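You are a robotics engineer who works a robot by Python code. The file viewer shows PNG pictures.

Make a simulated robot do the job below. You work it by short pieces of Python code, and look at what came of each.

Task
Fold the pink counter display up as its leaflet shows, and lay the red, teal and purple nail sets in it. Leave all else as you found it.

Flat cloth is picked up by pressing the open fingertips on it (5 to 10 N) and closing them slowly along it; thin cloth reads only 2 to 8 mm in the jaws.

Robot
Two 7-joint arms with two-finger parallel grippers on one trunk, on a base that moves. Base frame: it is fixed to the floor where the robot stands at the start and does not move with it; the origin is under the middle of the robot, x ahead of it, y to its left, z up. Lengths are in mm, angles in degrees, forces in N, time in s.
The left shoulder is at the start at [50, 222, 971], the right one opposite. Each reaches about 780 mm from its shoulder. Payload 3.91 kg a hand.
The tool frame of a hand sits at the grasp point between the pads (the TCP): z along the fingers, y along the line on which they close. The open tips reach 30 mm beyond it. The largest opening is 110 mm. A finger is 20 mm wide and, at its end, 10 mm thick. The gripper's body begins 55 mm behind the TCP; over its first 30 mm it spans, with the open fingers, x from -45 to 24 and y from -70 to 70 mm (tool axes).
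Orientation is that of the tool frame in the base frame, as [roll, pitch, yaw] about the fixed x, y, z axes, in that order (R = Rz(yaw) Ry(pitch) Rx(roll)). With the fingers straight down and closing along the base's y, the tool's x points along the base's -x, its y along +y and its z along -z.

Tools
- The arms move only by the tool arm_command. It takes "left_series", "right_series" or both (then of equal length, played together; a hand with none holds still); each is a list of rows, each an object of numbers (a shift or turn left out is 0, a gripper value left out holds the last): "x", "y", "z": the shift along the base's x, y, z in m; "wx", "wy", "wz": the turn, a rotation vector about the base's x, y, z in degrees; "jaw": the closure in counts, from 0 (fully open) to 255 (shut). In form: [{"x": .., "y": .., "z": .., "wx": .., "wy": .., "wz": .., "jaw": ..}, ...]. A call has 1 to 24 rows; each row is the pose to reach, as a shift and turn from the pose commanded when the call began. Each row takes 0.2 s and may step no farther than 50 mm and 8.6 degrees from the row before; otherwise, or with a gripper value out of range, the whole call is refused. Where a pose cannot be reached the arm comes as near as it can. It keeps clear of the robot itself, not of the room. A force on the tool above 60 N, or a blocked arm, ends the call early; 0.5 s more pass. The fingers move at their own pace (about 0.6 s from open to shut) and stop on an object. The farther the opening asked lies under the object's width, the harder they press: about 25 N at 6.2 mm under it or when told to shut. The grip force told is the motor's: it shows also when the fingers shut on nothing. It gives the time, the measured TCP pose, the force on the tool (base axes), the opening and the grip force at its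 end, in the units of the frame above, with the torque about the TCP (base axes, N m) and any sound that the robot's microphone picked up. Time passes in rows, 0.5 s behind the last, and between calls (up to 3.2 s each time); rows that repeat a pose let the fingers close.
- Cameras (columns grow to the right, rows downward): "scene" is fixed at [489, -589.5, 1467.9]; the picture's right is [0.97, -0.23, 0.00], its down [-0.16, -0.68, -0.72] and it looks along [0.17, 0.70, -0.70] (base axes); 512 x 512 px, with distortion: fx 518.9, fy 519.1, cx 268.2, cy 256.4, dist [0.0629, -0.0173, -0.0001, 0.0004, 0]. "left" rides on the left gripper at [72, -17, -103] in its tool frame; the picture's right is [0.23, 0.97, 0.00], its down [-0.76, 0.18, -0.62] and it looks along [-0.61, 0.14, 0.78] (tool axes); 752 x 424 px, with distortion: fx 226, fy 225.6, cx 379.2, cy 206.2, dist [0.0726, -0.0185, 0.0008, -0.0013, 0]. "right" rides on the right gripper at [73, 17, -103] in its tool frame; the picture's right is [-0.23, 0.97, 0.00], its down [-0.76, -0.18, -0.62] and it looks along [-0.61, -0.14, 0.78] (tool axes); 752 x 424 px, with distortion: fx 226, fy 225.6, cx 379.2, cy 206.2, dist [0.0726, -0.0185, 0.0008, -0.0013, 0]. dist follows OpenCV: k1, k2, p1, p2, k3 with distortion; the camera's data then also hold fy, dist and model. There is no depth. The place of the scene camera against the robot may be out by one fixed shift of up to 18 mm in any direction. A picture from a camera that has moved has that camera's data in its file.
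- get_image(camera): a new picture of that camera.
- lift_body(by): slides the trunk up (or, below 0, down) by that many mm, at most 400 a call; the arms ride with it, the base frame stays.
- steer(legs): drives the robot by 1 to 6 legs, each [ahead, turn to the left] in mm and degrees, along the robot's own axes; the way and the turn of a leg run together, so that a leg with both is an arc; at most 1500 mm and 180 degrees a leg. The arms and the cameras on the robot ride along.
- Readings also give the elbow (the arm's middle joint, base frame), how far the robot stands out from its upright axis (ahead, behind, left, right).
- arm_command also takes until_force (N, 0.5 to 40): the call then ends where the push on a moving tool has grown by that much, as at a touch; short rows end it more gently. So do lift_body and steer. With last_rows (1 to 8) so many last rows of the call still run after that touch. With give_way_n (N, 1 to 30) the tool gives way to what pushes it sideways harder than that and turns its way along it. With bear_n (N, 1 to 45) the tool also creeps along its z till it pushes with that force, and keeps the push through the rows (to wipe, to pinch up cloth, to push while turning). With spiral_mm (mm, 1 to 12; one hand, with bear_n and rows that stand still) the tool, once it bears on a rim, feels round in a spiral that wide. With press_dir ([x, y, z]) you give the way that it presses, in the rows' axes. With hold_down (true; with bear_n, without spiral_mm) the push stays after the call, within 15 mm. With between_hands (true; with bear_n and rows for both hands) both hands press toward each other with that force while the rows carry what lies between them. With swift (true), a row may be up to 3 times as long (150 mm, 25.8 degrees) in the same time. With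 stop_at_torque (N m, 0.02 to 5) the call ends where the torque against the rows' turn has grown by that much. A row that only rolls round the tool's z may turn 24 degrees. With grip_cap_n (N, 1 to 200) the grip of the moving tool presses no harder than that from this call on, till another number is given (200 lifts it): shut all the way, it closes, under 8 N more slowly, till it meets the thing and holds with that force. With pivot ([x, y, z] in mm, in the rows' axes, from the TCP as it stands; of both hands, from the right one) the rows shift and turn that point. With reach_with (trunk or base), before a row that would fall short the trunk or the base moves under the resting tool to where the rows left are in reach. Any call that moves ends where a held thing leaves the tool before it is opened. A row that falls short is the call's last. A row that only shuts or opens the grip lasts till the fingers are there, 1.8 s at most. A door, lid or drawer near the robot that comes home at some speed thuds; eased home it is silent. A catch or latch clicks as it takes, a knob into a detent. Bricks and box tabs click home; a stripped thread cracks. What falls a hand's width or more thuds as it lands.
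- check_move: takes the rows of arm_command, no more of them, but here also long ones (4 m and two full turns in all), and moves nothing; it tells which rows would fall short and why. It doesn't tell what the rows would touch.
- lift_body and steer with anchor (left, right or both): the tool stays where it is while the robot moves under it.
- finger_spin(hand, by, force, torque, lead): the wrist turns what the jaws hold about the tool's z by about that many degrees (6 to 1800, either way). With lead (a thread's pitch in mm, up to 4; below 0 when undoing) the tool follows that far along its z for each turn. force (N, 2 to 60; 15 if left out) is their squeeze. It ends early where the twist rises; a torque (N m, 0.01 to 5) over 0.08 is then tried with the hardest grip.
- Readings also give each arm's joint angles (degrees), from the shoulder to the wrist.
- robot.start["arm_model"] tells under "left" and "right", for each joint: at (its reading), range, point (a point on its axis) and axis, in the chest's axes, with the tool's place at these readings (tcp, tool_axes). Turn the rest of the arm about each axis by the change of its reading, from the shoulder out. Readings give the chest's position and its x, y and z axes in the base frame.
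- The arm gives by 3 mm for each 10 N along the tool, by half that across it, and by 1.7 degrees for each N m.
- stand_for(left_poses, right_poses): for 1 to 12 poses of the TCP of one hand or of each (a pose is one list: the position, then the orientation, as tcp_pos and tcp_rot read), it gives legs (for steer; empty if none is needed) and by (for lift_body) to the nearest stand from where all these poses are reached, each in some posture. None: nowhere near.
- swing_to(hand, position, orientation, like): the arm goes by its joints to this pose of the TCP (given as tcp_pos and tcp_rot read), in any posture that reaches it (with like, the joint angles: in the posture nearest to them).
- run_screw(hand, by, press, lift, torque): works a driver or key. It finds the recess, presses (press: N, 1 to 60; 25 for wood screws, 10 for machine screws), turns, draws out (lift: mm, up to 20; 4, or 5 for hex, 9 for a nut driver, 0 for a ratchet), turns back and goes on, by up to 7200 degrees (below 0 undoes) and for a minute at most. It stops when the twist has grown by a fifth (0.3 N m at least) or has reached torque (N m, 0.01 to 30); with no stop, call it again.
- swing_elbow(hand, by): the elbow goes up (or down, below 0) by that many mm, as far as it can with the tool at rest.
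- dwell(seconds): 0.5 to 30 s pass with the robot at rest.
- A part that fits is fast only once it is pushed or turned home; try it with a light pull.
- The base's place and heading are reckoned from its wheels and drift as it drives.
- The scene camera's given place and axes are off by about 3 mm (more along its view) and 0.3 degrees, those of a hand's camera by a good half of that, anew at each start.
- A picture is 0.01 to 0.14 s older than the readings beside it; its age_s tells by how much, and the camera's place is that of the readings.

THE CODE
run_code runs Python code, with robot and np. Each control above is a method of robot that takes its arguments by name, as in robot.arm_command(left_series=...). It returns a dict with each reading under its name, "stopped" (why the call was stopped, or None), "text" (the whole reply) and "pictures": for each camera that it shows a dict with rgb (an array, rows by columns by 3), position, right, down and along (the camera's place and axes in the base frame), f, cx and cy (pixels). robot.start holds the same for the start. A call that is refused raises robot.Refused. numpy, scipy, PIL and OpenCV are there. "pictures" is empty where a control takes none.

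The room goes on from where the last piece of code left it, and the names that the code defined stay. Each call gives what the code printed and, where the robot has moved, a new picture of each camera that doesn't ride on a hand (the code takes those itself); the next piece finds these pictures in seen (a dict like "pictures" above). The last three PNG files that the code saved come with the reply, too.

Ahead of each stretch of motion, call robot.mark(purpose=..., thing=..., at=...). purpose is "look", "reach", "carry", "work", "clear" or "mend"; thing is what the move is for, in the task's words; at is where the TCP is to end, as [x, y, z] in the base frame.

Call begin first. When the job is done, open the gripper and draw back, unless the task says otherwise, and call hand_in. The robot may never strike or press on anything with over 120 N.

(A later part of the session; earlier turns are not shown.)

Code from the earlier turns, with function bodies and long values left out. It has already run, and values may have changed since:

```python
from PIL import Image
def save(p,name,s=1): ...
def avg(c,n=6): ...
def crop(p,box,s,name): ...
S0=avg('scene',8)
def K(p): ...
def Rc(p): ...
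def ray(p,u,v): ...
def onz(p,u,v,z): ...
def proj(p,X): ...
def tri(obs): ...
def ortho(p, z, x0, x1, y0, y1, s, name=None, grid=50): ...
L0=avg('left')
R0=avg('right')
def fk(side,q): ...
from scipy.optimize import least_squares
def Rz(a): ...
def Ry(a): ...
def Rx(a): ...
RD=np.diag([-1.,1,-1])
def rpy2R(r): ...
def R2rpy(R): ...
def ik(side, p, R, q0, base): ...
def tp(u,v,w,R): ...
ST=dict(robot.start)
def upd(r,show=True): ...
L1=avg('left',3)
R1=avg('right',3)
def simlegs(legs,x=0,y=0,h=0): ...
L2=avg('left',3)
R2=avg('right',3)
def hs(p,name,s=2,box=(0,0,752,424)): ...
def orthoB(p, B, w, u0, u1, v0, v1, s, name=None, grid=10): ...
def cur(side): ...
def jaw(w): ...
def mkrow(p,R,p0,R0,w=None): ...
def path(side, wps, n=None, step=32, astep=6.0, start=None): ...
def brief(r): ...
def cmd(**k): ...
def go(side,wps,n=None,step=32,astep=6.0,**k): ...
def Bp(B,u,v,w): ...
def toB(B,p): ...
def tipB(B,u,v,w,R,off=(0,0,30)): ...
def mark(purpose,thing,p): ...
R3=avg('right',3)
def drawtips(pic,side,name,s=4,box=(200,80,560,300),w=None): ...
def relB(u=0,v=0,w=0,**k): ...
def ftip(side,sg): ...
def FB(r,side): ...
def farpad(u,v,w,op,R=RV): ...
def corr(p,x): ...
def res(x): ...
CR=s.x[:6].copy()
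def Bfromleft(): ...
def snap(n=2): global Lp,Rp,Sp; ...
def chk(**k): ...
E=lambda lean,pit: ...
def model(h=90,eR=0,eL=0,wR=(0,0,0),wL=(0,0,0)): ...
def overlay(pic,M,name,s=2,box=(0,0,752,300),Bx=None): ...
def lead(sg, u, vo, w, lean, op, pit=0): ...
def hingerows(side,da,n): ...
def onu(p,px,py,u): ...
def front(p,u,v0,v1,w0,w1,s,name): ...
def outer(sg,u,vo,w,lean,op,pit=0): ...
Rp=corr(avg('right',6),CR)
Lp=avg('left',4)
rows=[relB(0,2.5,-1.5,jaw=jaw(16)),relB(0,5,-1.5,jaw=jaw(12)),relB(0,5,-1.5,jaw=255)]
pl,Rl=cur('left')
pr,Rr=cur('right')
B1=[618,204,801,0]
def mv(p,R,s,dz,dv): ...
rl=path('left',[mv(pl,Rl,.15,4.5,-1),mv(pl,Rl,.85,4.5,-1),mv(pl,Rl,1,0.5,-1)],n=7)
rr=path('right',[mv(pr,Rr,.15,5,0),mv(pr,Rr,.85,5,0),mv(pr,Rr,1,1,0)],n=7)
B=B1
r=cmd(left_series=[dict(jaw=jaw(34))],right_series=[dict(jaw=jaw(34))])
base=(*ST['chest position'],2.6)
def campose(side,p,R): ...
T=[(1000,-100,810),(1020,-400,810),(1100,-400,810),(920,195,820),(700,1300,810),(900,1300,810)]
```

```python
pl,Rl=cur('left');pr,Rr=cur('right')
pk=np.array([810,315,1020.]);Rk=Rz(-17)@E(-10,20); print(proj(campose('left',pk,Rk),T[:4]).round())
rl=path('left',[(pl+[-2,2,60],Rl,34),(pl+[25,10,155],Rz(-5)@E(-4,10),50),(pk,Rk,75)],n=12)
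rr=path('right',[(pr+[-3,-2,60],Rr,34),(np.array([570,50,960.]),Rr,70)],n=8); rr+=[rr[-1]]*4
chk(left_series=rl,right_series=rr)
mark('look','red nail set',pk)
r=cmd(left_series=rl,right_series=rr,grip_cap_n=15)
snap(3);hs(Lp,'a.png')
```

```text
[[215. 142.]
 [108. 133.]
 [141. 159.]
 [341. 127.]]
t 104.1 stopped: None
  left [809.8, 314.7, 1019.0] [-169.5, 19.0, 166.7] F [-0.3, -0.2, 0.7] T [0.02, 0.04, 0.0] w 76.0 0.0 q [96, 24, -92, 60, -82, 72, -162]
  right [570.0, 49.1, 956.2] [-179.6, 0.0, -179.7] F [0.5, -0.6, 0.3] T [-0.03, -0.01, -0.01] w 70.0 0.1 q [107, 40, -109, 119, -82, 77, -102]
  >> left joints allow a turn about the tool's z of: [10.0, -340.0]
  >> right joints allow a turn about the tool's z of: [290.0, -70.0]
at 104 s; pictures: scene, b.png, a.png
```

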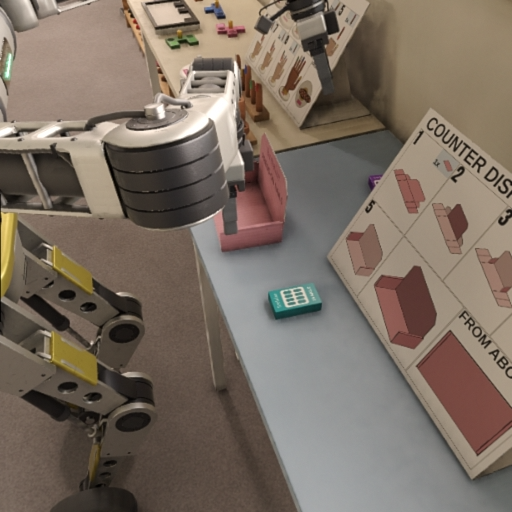

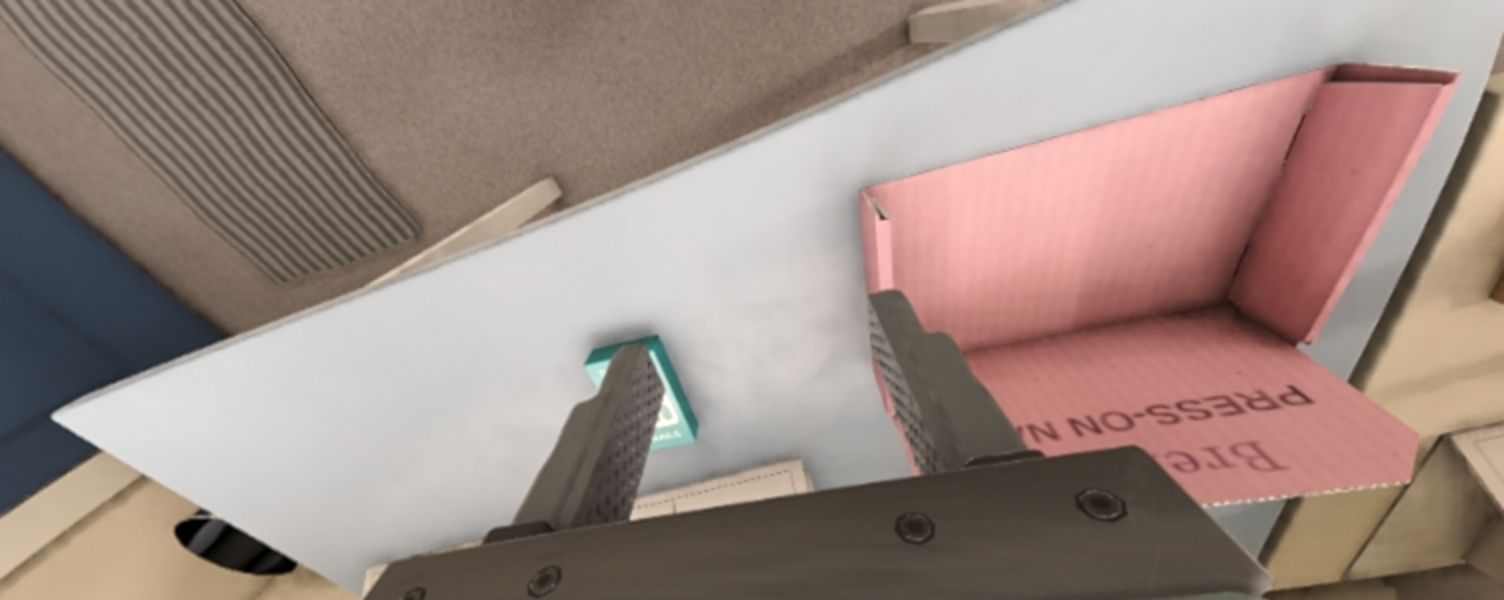

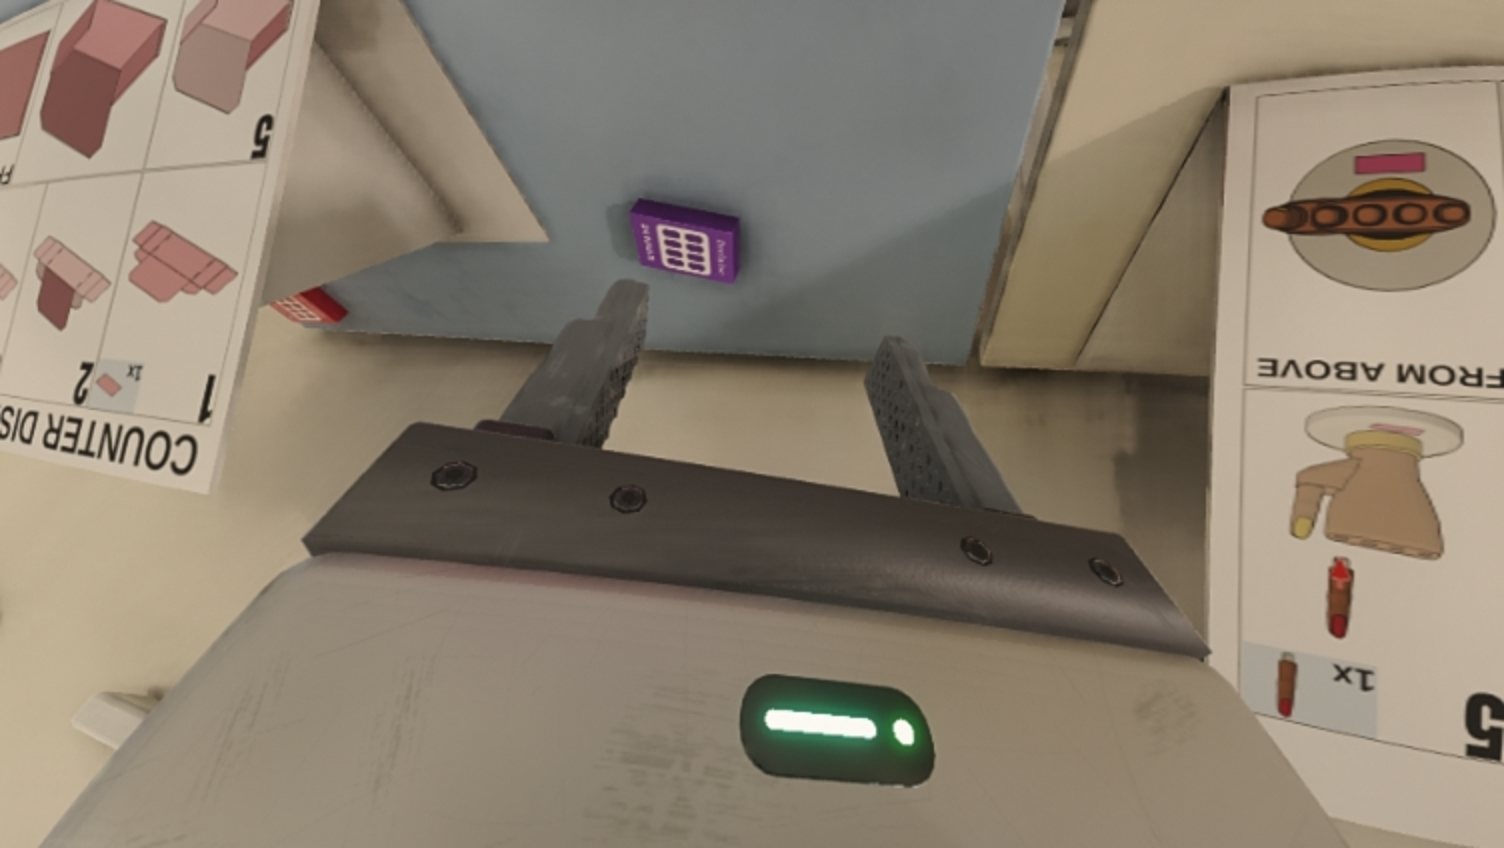

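```python
Lk=avg('left',8); Rk_=Rp
hs(Lk,'a.png',12,(115,115,215,185))
ortho(Lk,801,850,1200,-400,300,2,'b.png');
h=lambda p,a,b:(p,a/2-.5,b/2-.5)
print('board top-left',tri([h(Lk,209,492),h(L2,66,659),h(S0,861,216)]),tri([h(Lk,209,492),h(L2,66,659)]))
print('board bottom-left',onz(*h(L2,220,127),803).round(),'bottom-right',onz(*h(corr(R2,CR),387,409),803).round(),onz(*h(L1,163,376),803).round())
print('plate back-left',onz(*h(Lk,549,242),803).round(),'strut base back',onz(*h(Lk,464,229),804).round(),onz(*h(Lk,317,40),804).round())
print('table back edge',[onz(*h(Lk,*q),801).round() for q in[(965,364),(700,351),(500,340),(305,326)]])
print('table right edge',[onz(*h(corr(R2,CR),*q),801).round() for q in[(184,270),(378,440)]])
print('purple',[onz(*h(Lk,*q),821).round() for q in[(629,214),(739,232),(736,282),(636,263)]],[onz(*h(Lk,*q),801).round() for q in[(636,200),(739,217)]])
print('shelf',tri([h(Lk,72,720),h(corr(R3,CR),218,560)]))
```

```text
board top-left (array([ 893.9,   63.3, 1067. ]), [np.float64(4.1), np.float64(4.1), np.float64(8.1)]) (array([ 893.7,   60.5, 1063.3]), [np.float64(0.3), np.float64(0.3)])
board bottom-left [744.  41. 803.] bottom-right [ 789. -369.  803.] [ 796. -374.  803.]
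plate back-left [934.  66. 803.] strut base back [931. -13. 804.] [802. -28. 804.]
table back edge [array([1018.,  429.,  801.]), array([1048.,  181.,  801.]), array([1080.,  -72.,  801.]), array([1112., -379.,  801.])]
table right edge [array([ 591., -445.,  801.]), array([ 836., -418.,  801.])]
purple [array([889., 163., 821.]), array([895., 245., 821.]), array([939., 238., 821.]), array([931., 155., 821.])] [array([890., 160., 801.]), array([897., 239., 801.])]
shelf (array([  59. , 1202.7,  931.6]), [np.float64(16.4), np.float64(16.4)])
at 104 s; pictures: a.png, b.png
```

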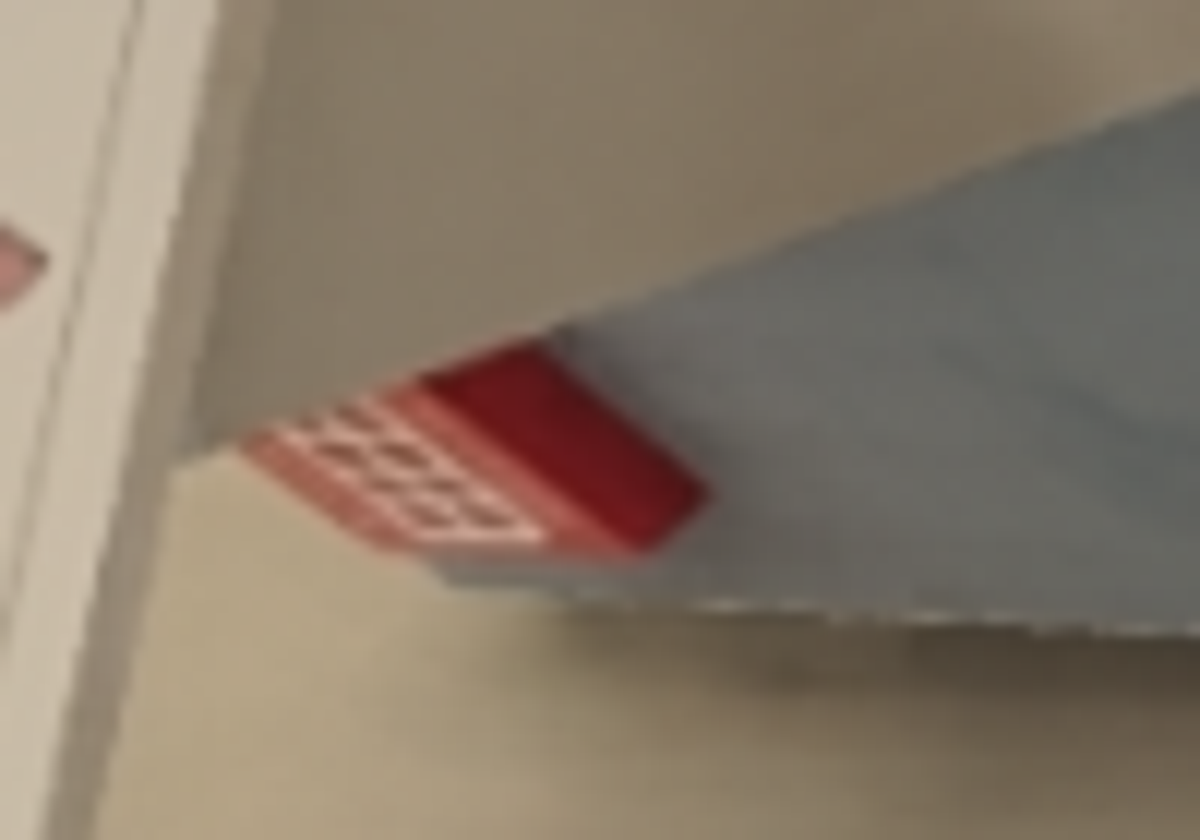

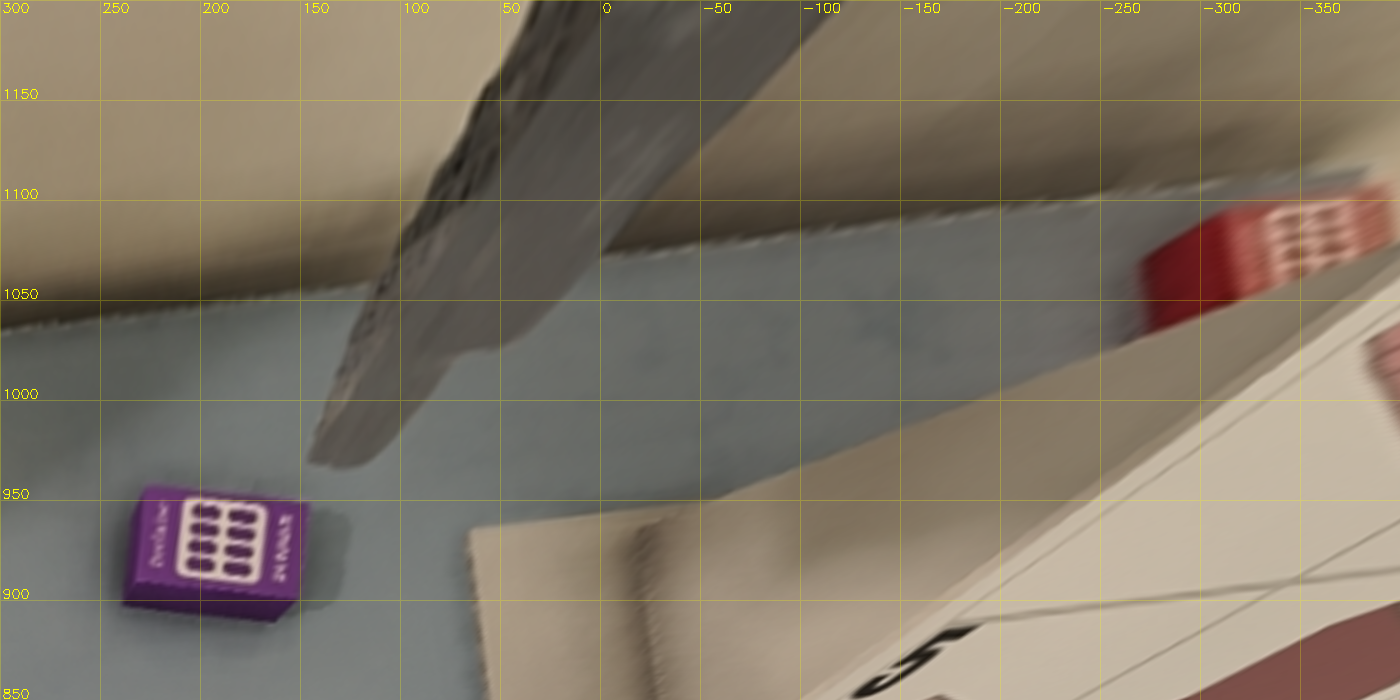

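```python
a=ortho(corr(R1,CR),0,-100,1700,-2000,500,0.3,grid=200);b=ortho(corr(R2,CR),0,-100,1700,-2000,500,0.3,grid=200);c=ortho(corr(R0,CR),0,-100,1700,-2000,500,0.3,grid=200);d=ortho(L1,0,-100,1700,-2000,500,0.3,grid=200)
Image.fromarray(np.vstack([np.hstack([a,b]),np.hstack([c,d])])).save('a.png')
TT=[494,362,801,7]
X,e=tri([h(corr(R1,CR),384,512),h(corr(R2,CR),197,438)]);print('bin rim',X,e,toB(TT,X))
X,e=tri([h(corr(R2,CR),250,457),h(Rk_,237,543)]);print('bin rim centre',X,e,toB(TT,X))
for aw in (545,565):
  for nm,pp in (('shelf Lk',h(Lk,165,700)),('shelf Lk2',h(Lk,100,693)),('shelf R3',h(corr(R3,CR),255,548))):
    o,d=ray(*pp); o=toB(TT,o); d=Rz(-7)@d; print(aw,nm,(o+d*(aw-o[0])/d[0]).round())
print('wall foot',[toB(TT,onz(*h(L1,*q),0)).round() for q in[(1100,298),(1200,308)]],[toB(TT,onz(*h(corr(R0,CR),*q),0)).round() for q in[(650,435),(800,392),(372,410)]])
```

```text
bin rim [  964.2 -1136.7   498.5] [np.float64(2.9), np.float64(2.9)] [  284.04961554 -1544.83188273  -302.5       ]
bin rim centre [ 1064.8 -1159.7   445. ] [np.float64(1.9), np.float64(1.9)] [  381.0967635  -1579.92050017  -356.        ]
545 shelf Lk [ 545. -562.  373.]
545 shelf Lk2 [ 545. -630.  383.]
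545 shelf R3 [  545. -1640.   -33.]
565 shelf Lk [ 565. -592.  377.]
565 shelf Lk2 [ 565. -665.  389.]
565 shelf R3 [  565. -1695.   -37.]
wall foot [array([ 534.,  779., -801.]), array([ 533., 1053., -801.])] [array([ 522., -999., -801.]), array([ 528., -491., -801.]), array([  145., -1710.,  -801.])]
at 104 s; pictures: a.png
```

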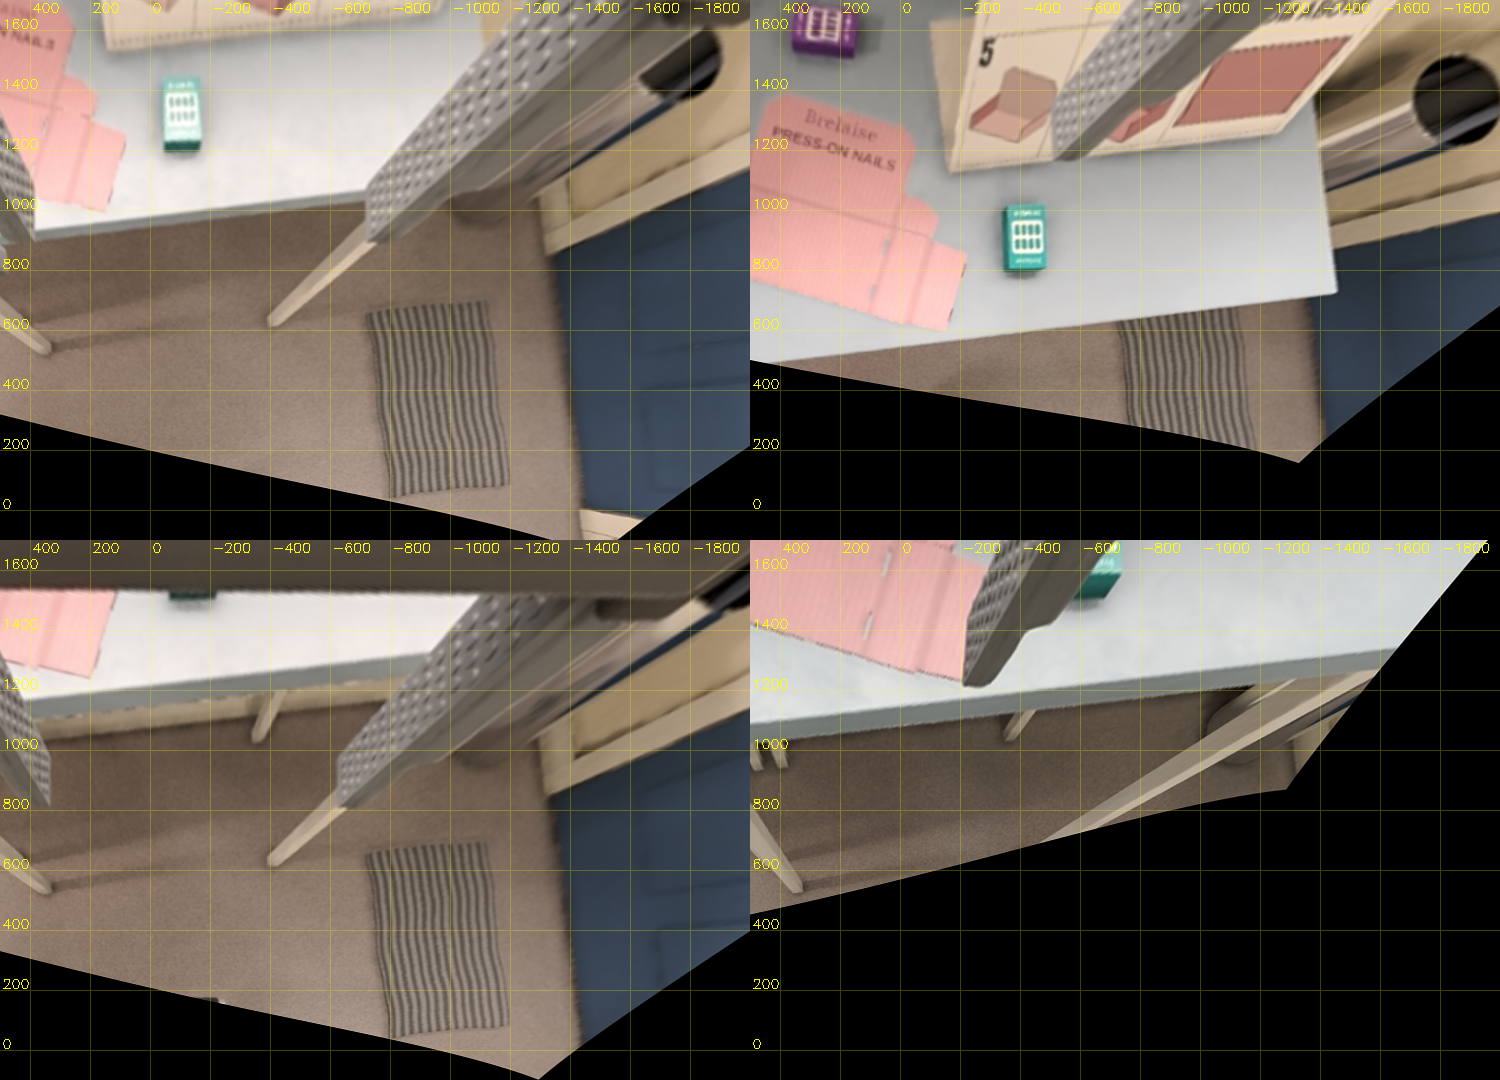

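```python
def inrobot(p,x,y,hd):
    c=dict(p);Q=Rz(-hd);c['position']=Q@(p['position']+np.array([-3,-12,0])-[x,y,0])
    for k in('right','down','along'): c[k]=Q@p[k]
    return c
A_=inrobot(S0,0,0,0);B_=inrobot(S0,241,167,2.6)
print('knee',tri([(A_,29,405),(B_,155,411)]))
print('wheel',[onz(B_,112,485,z).round() for z in(150,200,250)],[onz(B_,155,500,z).round() for z in(100,150)])
for px in[(511,0),(511,100),(450,0)]:
    o,d=ray(S0,*px);o=toB(TT,o);d=Rz(-7)@d;print('wall seen',(o+d*(547-o[0])/d[0]).round())
RG=Rx(28)@Rz(-90)@RD; print(RG.round(2))
for a,b,hd in[(-230,-780,45),(-240,-820,45),(-230,-850,40),(-250,-850,50)]:
    c=Bp(TT,a,b,0);bs=(c[0],c[1],1140,hd+7); Q=Rz(hd+7)
    print(a,b,hd,c.round(),'leg in robot',(Q.T@(np.array([630,-415,0])-c))[:2].round(),'corner',(Q.T@(np.array([591,-445,0])-c))[:2].round(),'Rwheel',(c+Q@[0,-230,0])[:2].round())
    for t in[(471,-745,6),(471,-780,110),(430,-900,150)]:
        q,e,m,el=ik('right',*tipB(TT,*t,RG),np.array([80,50,-90,60,-80,60,-60.]),bs);print('    ',q.round(),round(e,1),round(m),'elbow',toB(TT,Q@el+bs[:3]).round())
```

```text
knee (array([ 162.1, -117.4,  575.5]), [np.float64(104.8), np.float64(104.8)])
wheel [array([ -14., -150.,  150.]), array([  -6., -174.,  200.]), array([   3., -197.,  250.])] [array([  79., -194.,  100.]), array([  84., -216.,  150.])]
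wall seen [ 547. -245.  372.]
wall seen [ 547. -315.  237.]
wall seen [547. -99. 328.]
[[-0.    1.    0.  ]
 [ 0.88  0.    0.47]
 [ 0.47  0.   -0.88]]
-230 -780 45 [ 361. -440.  801.] leg in robot [ 186. -197.] corner [ 138. -184.] Rwheel [ 542. -582.]
     [ 63.  66. -77.  59. -68.  59. -63.] 0.0 56 elbow [ 238. -999.  279.]
     [ 77.  76. -80.  67. -68.  71. -58.] 0.0 44 elbow [  228. -1037.   322.]
     [ 66.  96. -69.  79. -62.  76. -66.] 0.0 39 elbow [  166. -1120.   351.]
-240 -820 45 [ 356. -481.  801.] leg in robot [ 221. -175.] corner [ 173. -163.] Rwheel [ 537. -623.]
     [ 66.  58. -77.  51. -70.  61. -62.] 0.0 49 elbow [  237. -1001.   272.]
     [ 79.  69. -81.  62. -70.  71. -57.] 0.0 44 elbow [  232. -1044.   319.]
     [ 75.  90. -74.  78. -66.  76. -61.] 0.0 39 elbow [  176. -1140.   340.]
-230 -850 40 [ 369. -510.  801.] leg in robot [ 247. -126.] corner [ 199. -118.] Rwheel [ 538. -667.]
     [ 69.  46. -78.  45. -73.  62. -60.] 0.0 43 elbow [  239. -1008.   264.]
     [ 82.  57. -82.  58. -72.  70. -53.] 0.0 45 elbow [  240. -1057.   315.]
     [ 83.  80. -81.  78. -69.  75. -54.] 0.0 40 elbow [  191. -1165.   334.]
-250 -850 50 [ 349. -512.  801.] leg in robot [ 234. -182.] corner [ 188. -166.] Rwheel [ 542. -637.]
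     [ 64.  61. -76.  50. -68.  60. -62.] 0.0 48 elbow [  239. -1004.   274.]
     [ 78.  72. -80.  61. -70.  70. -56.] 0.0 45 elbow [  235. -1048.   320.]
     [ 71.  94. -71.  78. -65.  74. -60.] 0.0 41 elbow [  180. -1147.   346.]
at 104 s; pictures: none, as the robot has not moved
```

```python
print('L knee',tri([(A_,29,405),(B_,143,326)]),'R knee',tri([(A_,20,503),(B_,155,411)]))
for px in[(180,405),(45,250),(40,300),(120,365)]:
    o,d=ray(B_,*px);print(px,[(o+d*(y-o[1])/d[1]).round() for y in(-160,-100,0)])
print(ST['robot x, y, heading'],ST['chest position'])
x0,y0,h0=ST['robot x, y, heading']
def f(v):
    x,y,hh=simlegs([[0,v[0]],[-v[1],0],[0,52-h0-v[0]],[100,0]],x0,y0,h0); return [x-358,y+478]
s=least_squares(f,[95,700]);print(s.x,simlegs([[0,s.x[0]],[-s.x[1],0]],x0,y0,h0))
def f2(v):
    x,y,hh=simlegs([[0,v[0]],[-v[1],0],[110,52-h0-v[0]]],x0,y0,h0); return [x-358,y+478]
s2=least_squares(f2,[95,700]);print(s2.x,simlegs([[0,s2.x[0]],[-s2.x[1],0]],x0,y0,h0))
```

```text
L knee (array([130.8,  74.4, 463.8]), [np.float64(7.0), np.float64(7.0)]) R knee (array([ 123.2, -117.7,  413.2]), [np.float64(19.1), np.float64(19.1)])
(180, 405) [array([ 187., -160.,  447.]), array([ 185., -100.,  348.]), array([181.,   0., 183.])]
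(45, 250) [array([  50., -160.,  946.]), array([  34., -100.,  895.]), array([  9.,  -0., 811.])]
(40, 300) [array([  15., -160.,  847.]), array([  -4., -100.,  787.]), array([-36.,   0., 687.])]
(120, 365) [array([  96., -160.,  636.]), array([  85., -100.,  555.]), array([ 66.,   0., 421.])]
[196.3, 166.3, 2.7] [195.0, 163.7, 1145.0]
[ 95.1840851  730.00133808] (np.float64(296.43385246743213), np.float64(-556.8010753606723), np.float64(97.8840850994026))
[ 97.61687336 760.26094809] (np.float64(332.45662122508196), np.float64(-581.6693066429149), np.float64(100.31687336034032))
at 104 s; pictures: none, as the robot has not moved
```

```python
pl2=np.array([520,400,1010.])
rows=path('left',[(pl2,Rz(10)@RD,75)]);chk(left_series=rows)
mark('clear','pink counter display',pl2)
cmd(left_series=rows)
mark('reach','red nail set',[1051,-325,835])
r=upd(robot.steer(legs=[[0,99],[-420,0]]),False);brief(r);print(r['robot x, y, heading'],r['chest position'],r['stands out'])
snap()
```

```text
t 107.0 stopped: None
  left [519.3, 400.8, 1009.6] [179.8, 0.2, -170.3] F [0.2, 0.3, 0.1] T [0.0, 0.0, -0.02] w 76.0 0.1 q [108, 62, -98, 129, -79, 91, -107]
  right [570.0, 49.0, 956.1] [-179.6, 0.0, -179.7] F [-1.0, -0.4, 0.4] T [0.0, -0.02, -0.02] w 70.0 0.0 q [107, 40, -109, 119, -82, 77, -102]
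  >> left joints allow a turn about the tool's z of: [60.0, -280.0]
t 114.0 stopped: None
  left [-7.4, 39.4, 1009.4] [179.8, 0.3, -71.9] F [0.7, 0.4, 0.2] T [-0.01, 0.0, 0.02] w 76.0 0.1 q [110, 62, -100, 128, -79, 90, -107]
  right [335.5, 140.8, 956.5] [-179.7, 0.1, -81.3] F [0.7, -0.6, 0.1] T [0.02, 0.0, 0.0] w 70.0 0.0 q [107, 40, -109, 119, -82, 77, -102]
[274.2, -249.4, 100.8] [274.8, -249.6, 1146.0] [415.0, 293.0, 537.0, 466.0]
at 114 s; pictures: scene, a.png, b.png
```

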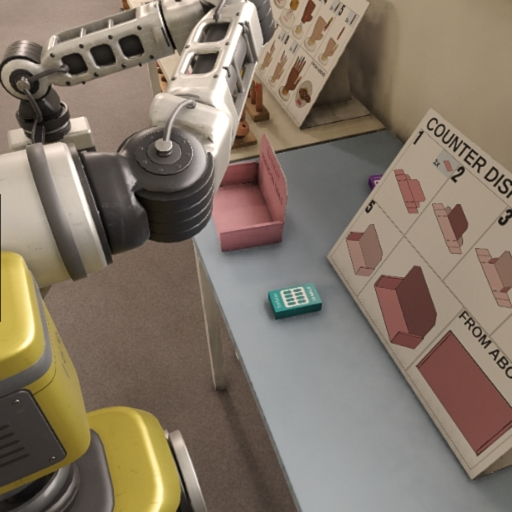

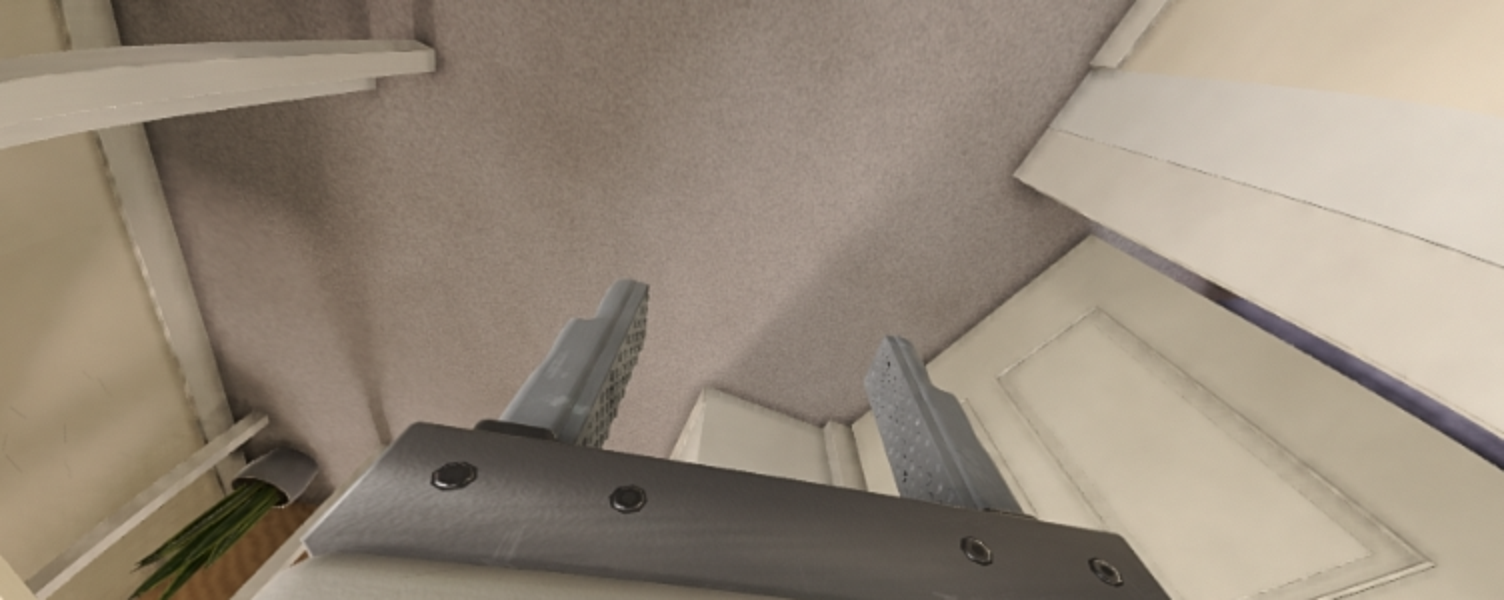

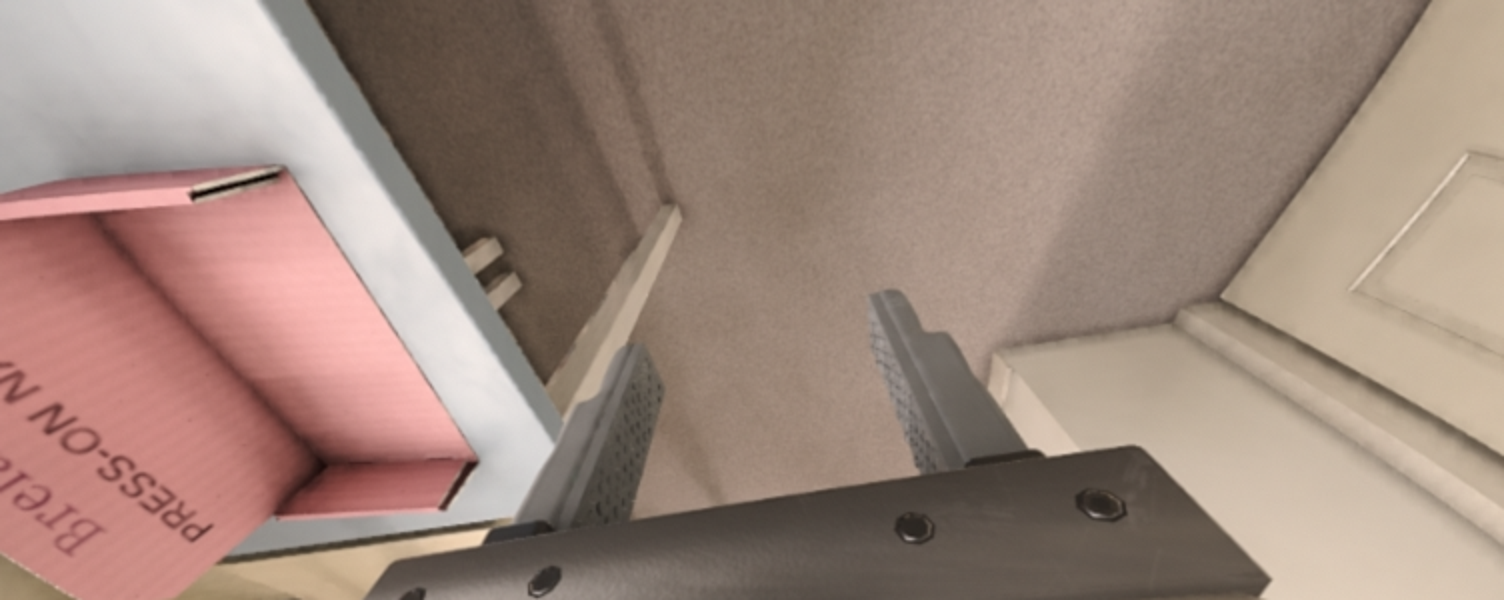

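```python
a=ortho(Lp,0,-1100,800,-700,1700,0.3,grid=200);b=ortho(Rp,0,-1100,800,-700,1700,0.3,grid=200)
Image.fromarray(np.hstack([a,b])).save('a.png')
ortho(Rp,802,450,720,50,420,3.5,'b.png');
print([toB(TT,onz(*h(Lp,*q),0)).round() for q in[(1140,0),(1092,65),(1016,177),(1090,236)]])
print('hip',[(lambda o,d:(o+d*(z-o[2])/d[2]).round())(*ray(inrobot(Sp,274.8,-249.6,100.8),205,505)) for z in(750,800,850)])
```

```text
[array([-1100.,  -637.,  -801.]), array([-1099.,  -540.,  -801.]), array([-1111.,  -341.,  -801.]), array([-1360.,  -313.,  -801.])]
hip [array([-105., -175.,  750.]), array([-125., -173.,  800.]), array([-144., -171.,  850.])]
at 114 s; pictures: a.png, b.png
```

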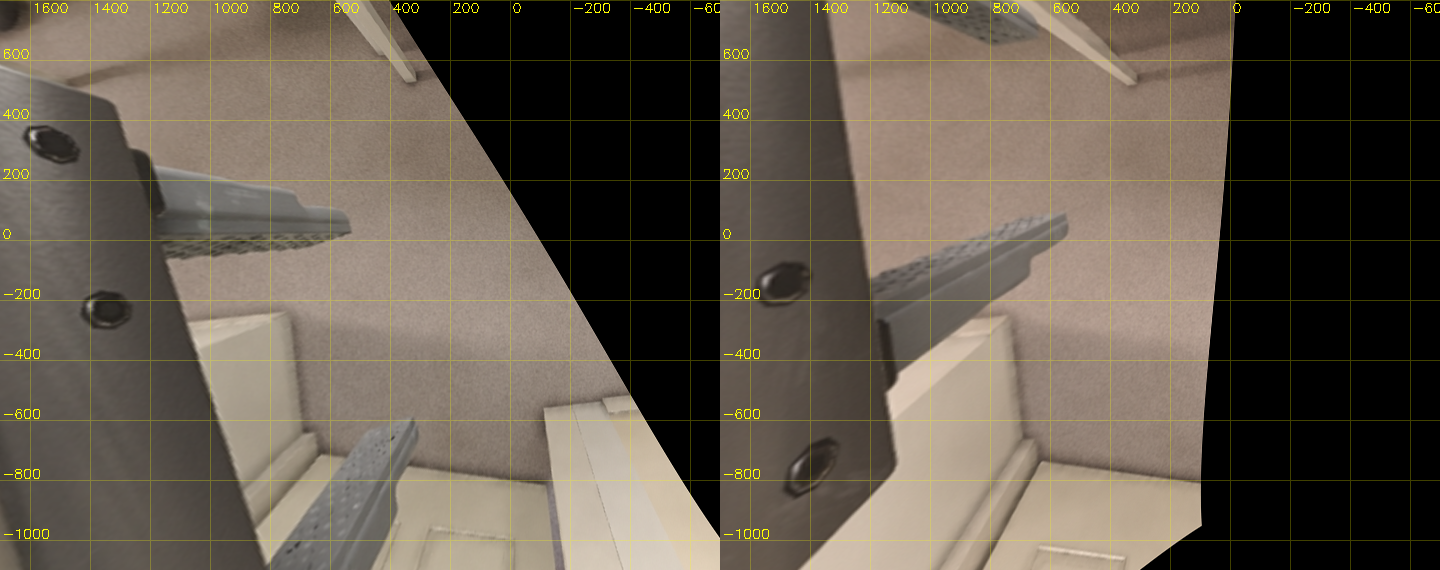

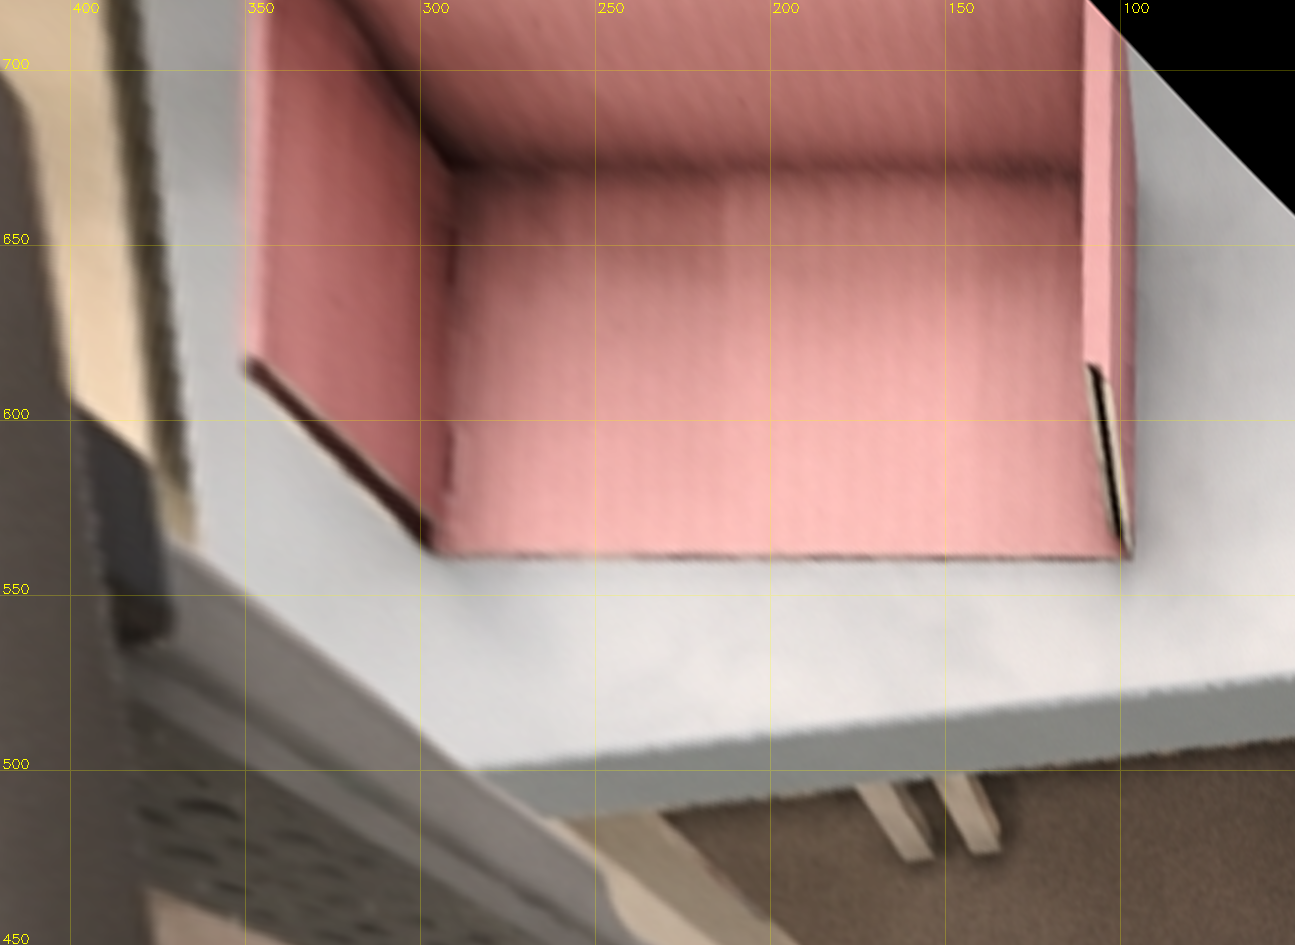

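```python
r=upd(robot.steer(legs=[[-340,2],[0,-37]]),False);brief(r);print(r['robot x, y, heading'],r['chest position'],r['stands out'],toB(TT,r['right_elbow']),toB(TT,r['right_tcp_pos']))
snap()
orthoB(Rp,TT,0,-100,600,-900,-100,1.6,'c.png',grid=50);
```

```text
t 120.0 stopped: stopped in leg 1: the robot was blocked (the scanner: something stands in the base's way); the commanded pose is now the measured one
  left [22.8, -140.4, 1007.7] [180.0, 0.3, -70.7] F [-0.1, 0.4, 0.3] T [0.02, -0.03, 0.01] w 76.0 0.0 q [110, 62, -100, 128, -79, 90, -107]
  right [361.8, -33.8, 957.0] [-179.7, 0.0, -80.3] F [-0.3, -0.4, -0.1] T [0.02, 0.03, -0.02] w 70.0 0.0 q [107, 40, -109, 119, -82, 77, -102]
  >> stops so far: 1
  >> stopped in leg 1: the robot was blocked (the scanner: something stands in the base's way); the commanded pose is now the measured one
[309.1, -423.4, 102.1] [309.5, -424.1, 1146.1] [415.0, 293.0, 537.0, 465.0] [  93.27921562 -439.9471763   408.3       ] [-179.45048737 -376.73863962  156.        ]
at 120 s; pictures: scene, a.png, b.png, c.png
```

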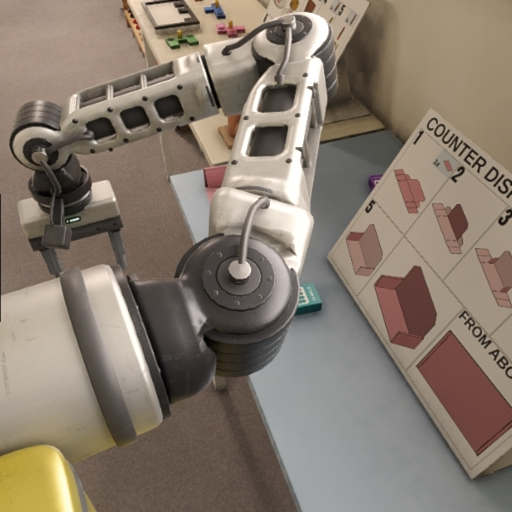

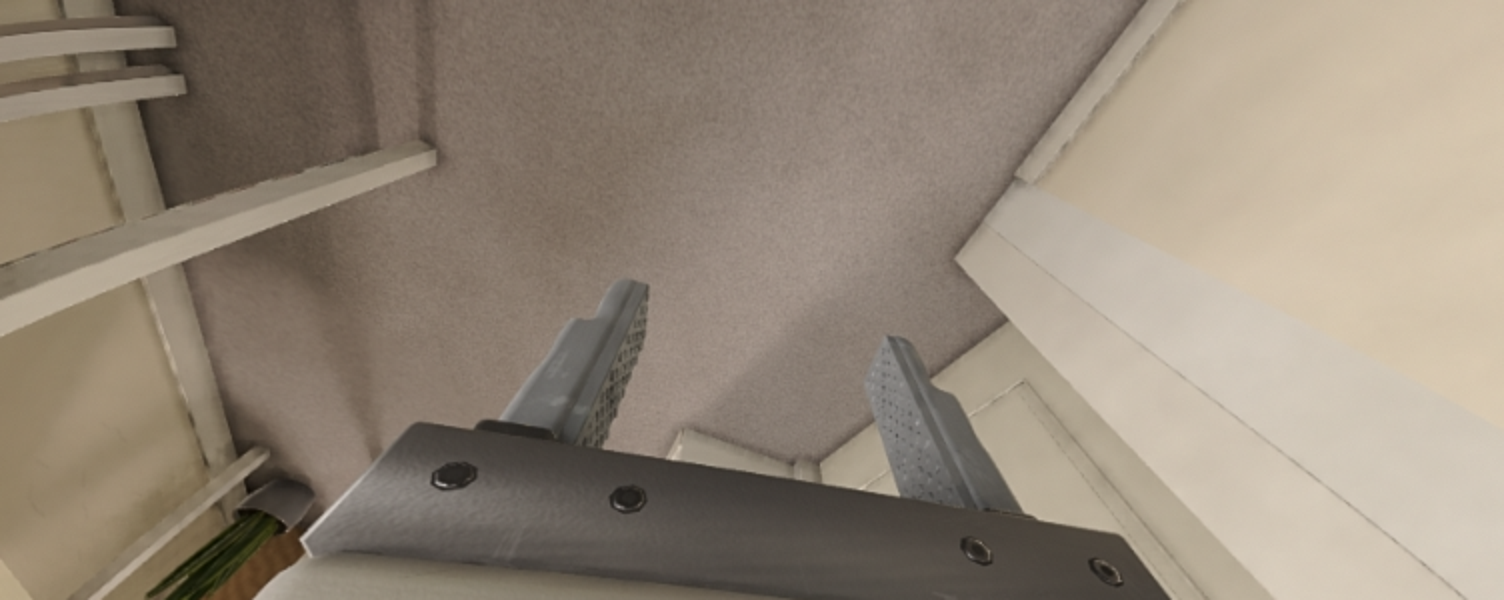

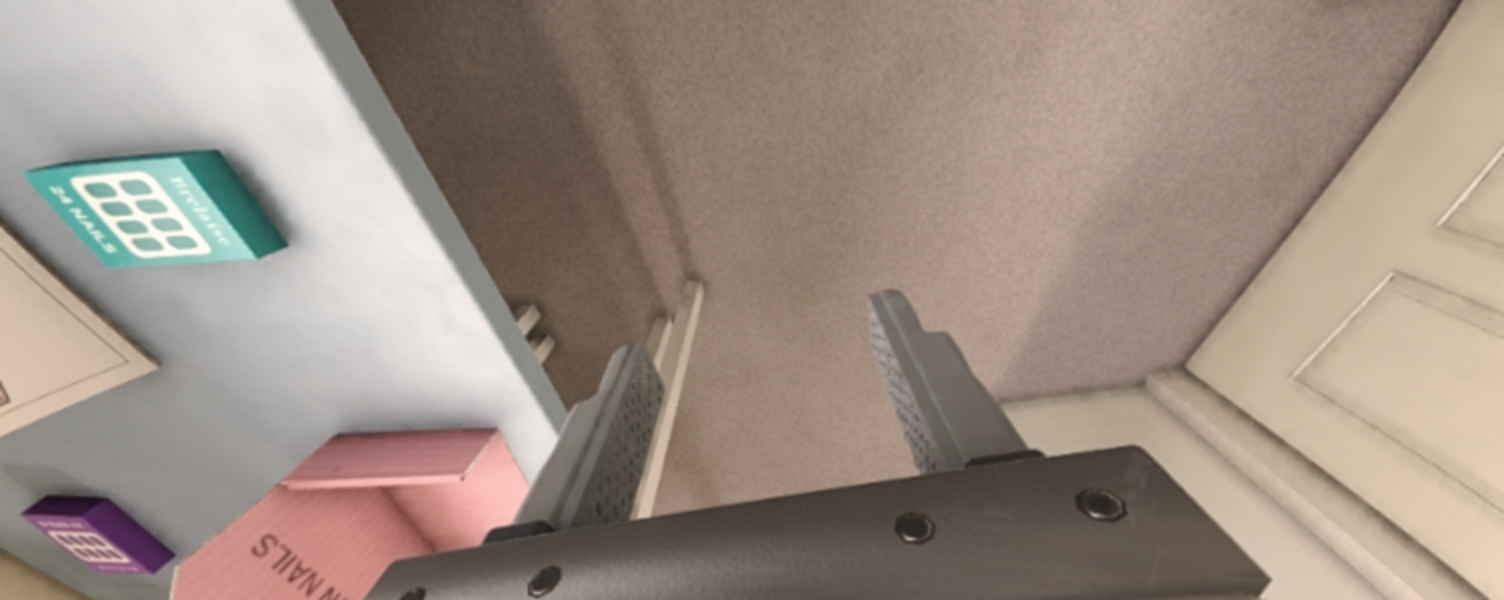

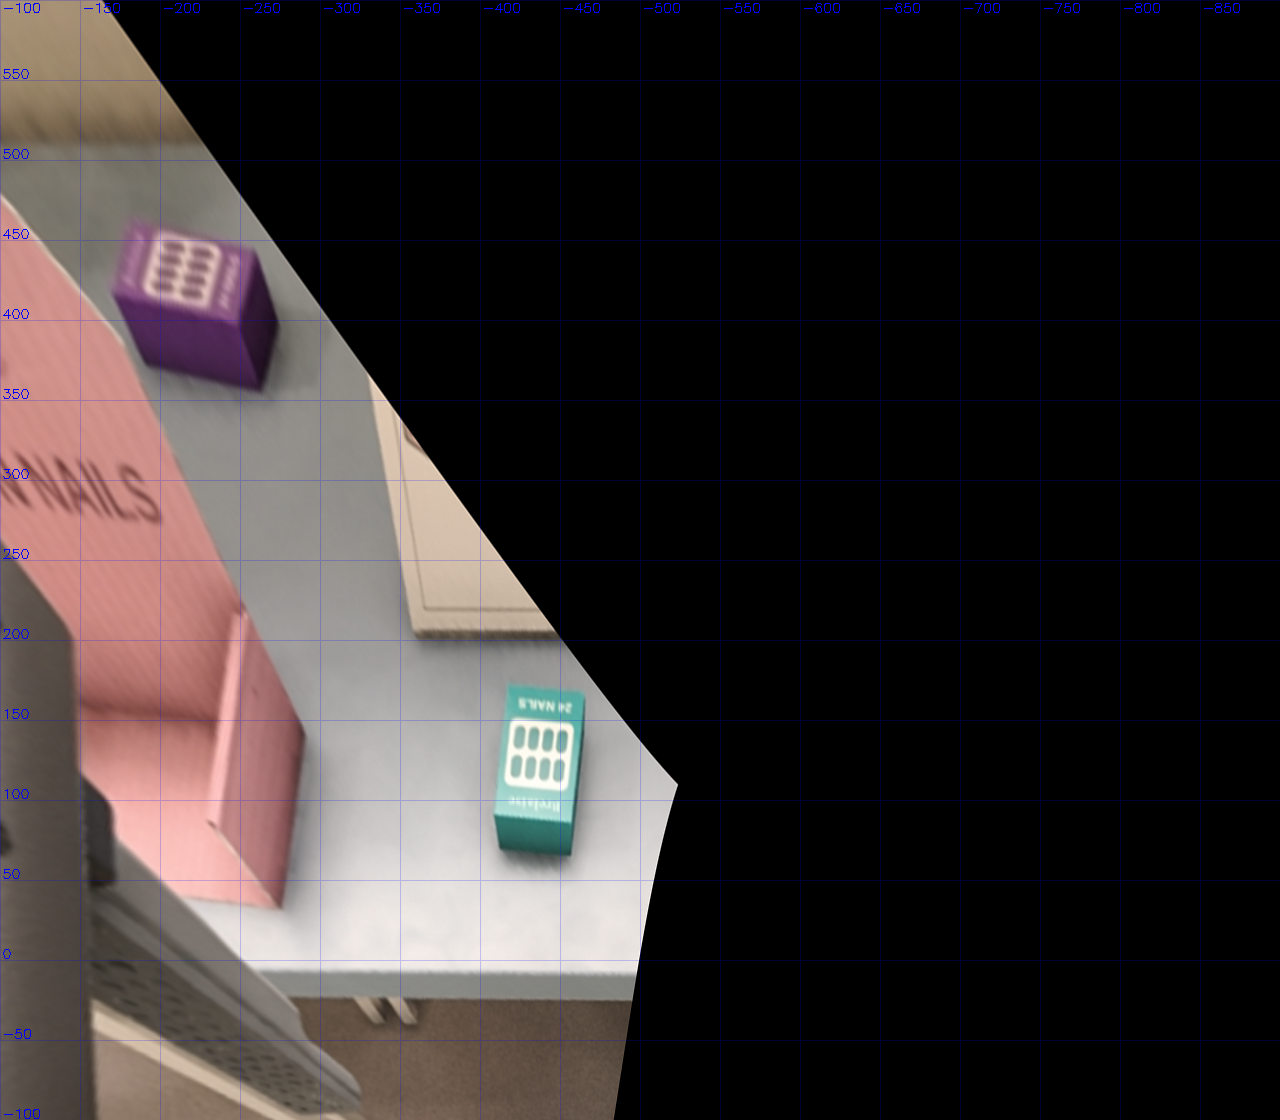

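```python
r=upd(robot.steer(legs=[[0,-34]]),False);brief(r);print(r['robot x, y, heading'],r['chest position'],r['stands out'],toB(TT,r['right_elbow']),toB(TT,r['right_tcp_pos']))
snap()
orthoB(Rp,TT,0,-100,600,-700,100,1.6,'c.png',grid=50);
```

```text
t 122.1 stopped: None
  left [224.1, -29.2, 1009.7] [179.9, 0.3, -104.0] F [-0.5, -0.8, 0.3] T [-0.03, 0.01, 0.05] w 76.0 0.0 q [110, 62, -100, 128, -79, 90, -107]
  right [566.3, -126.3, 956.8] [-179.7, 0.0, -113.4] F [0.8, -0.6, -0.1] T [-0.02, -0.02, -0.01] w 70.0 0.0 q [107, 40, -109, 119, -82, 77, -102]
  >> stops so far: 1
[307.0, -426.6, 69.0] [309.3, -424.0, 1146.1] [415.0, 293.0, 537.0, 466.0] [ 206.32173931 -700.06245428  408.8       ] [  12.25228638 -493.47143937  155.8       ]
at 122 s; pictures: scene, a.png, b.png, c.png
```

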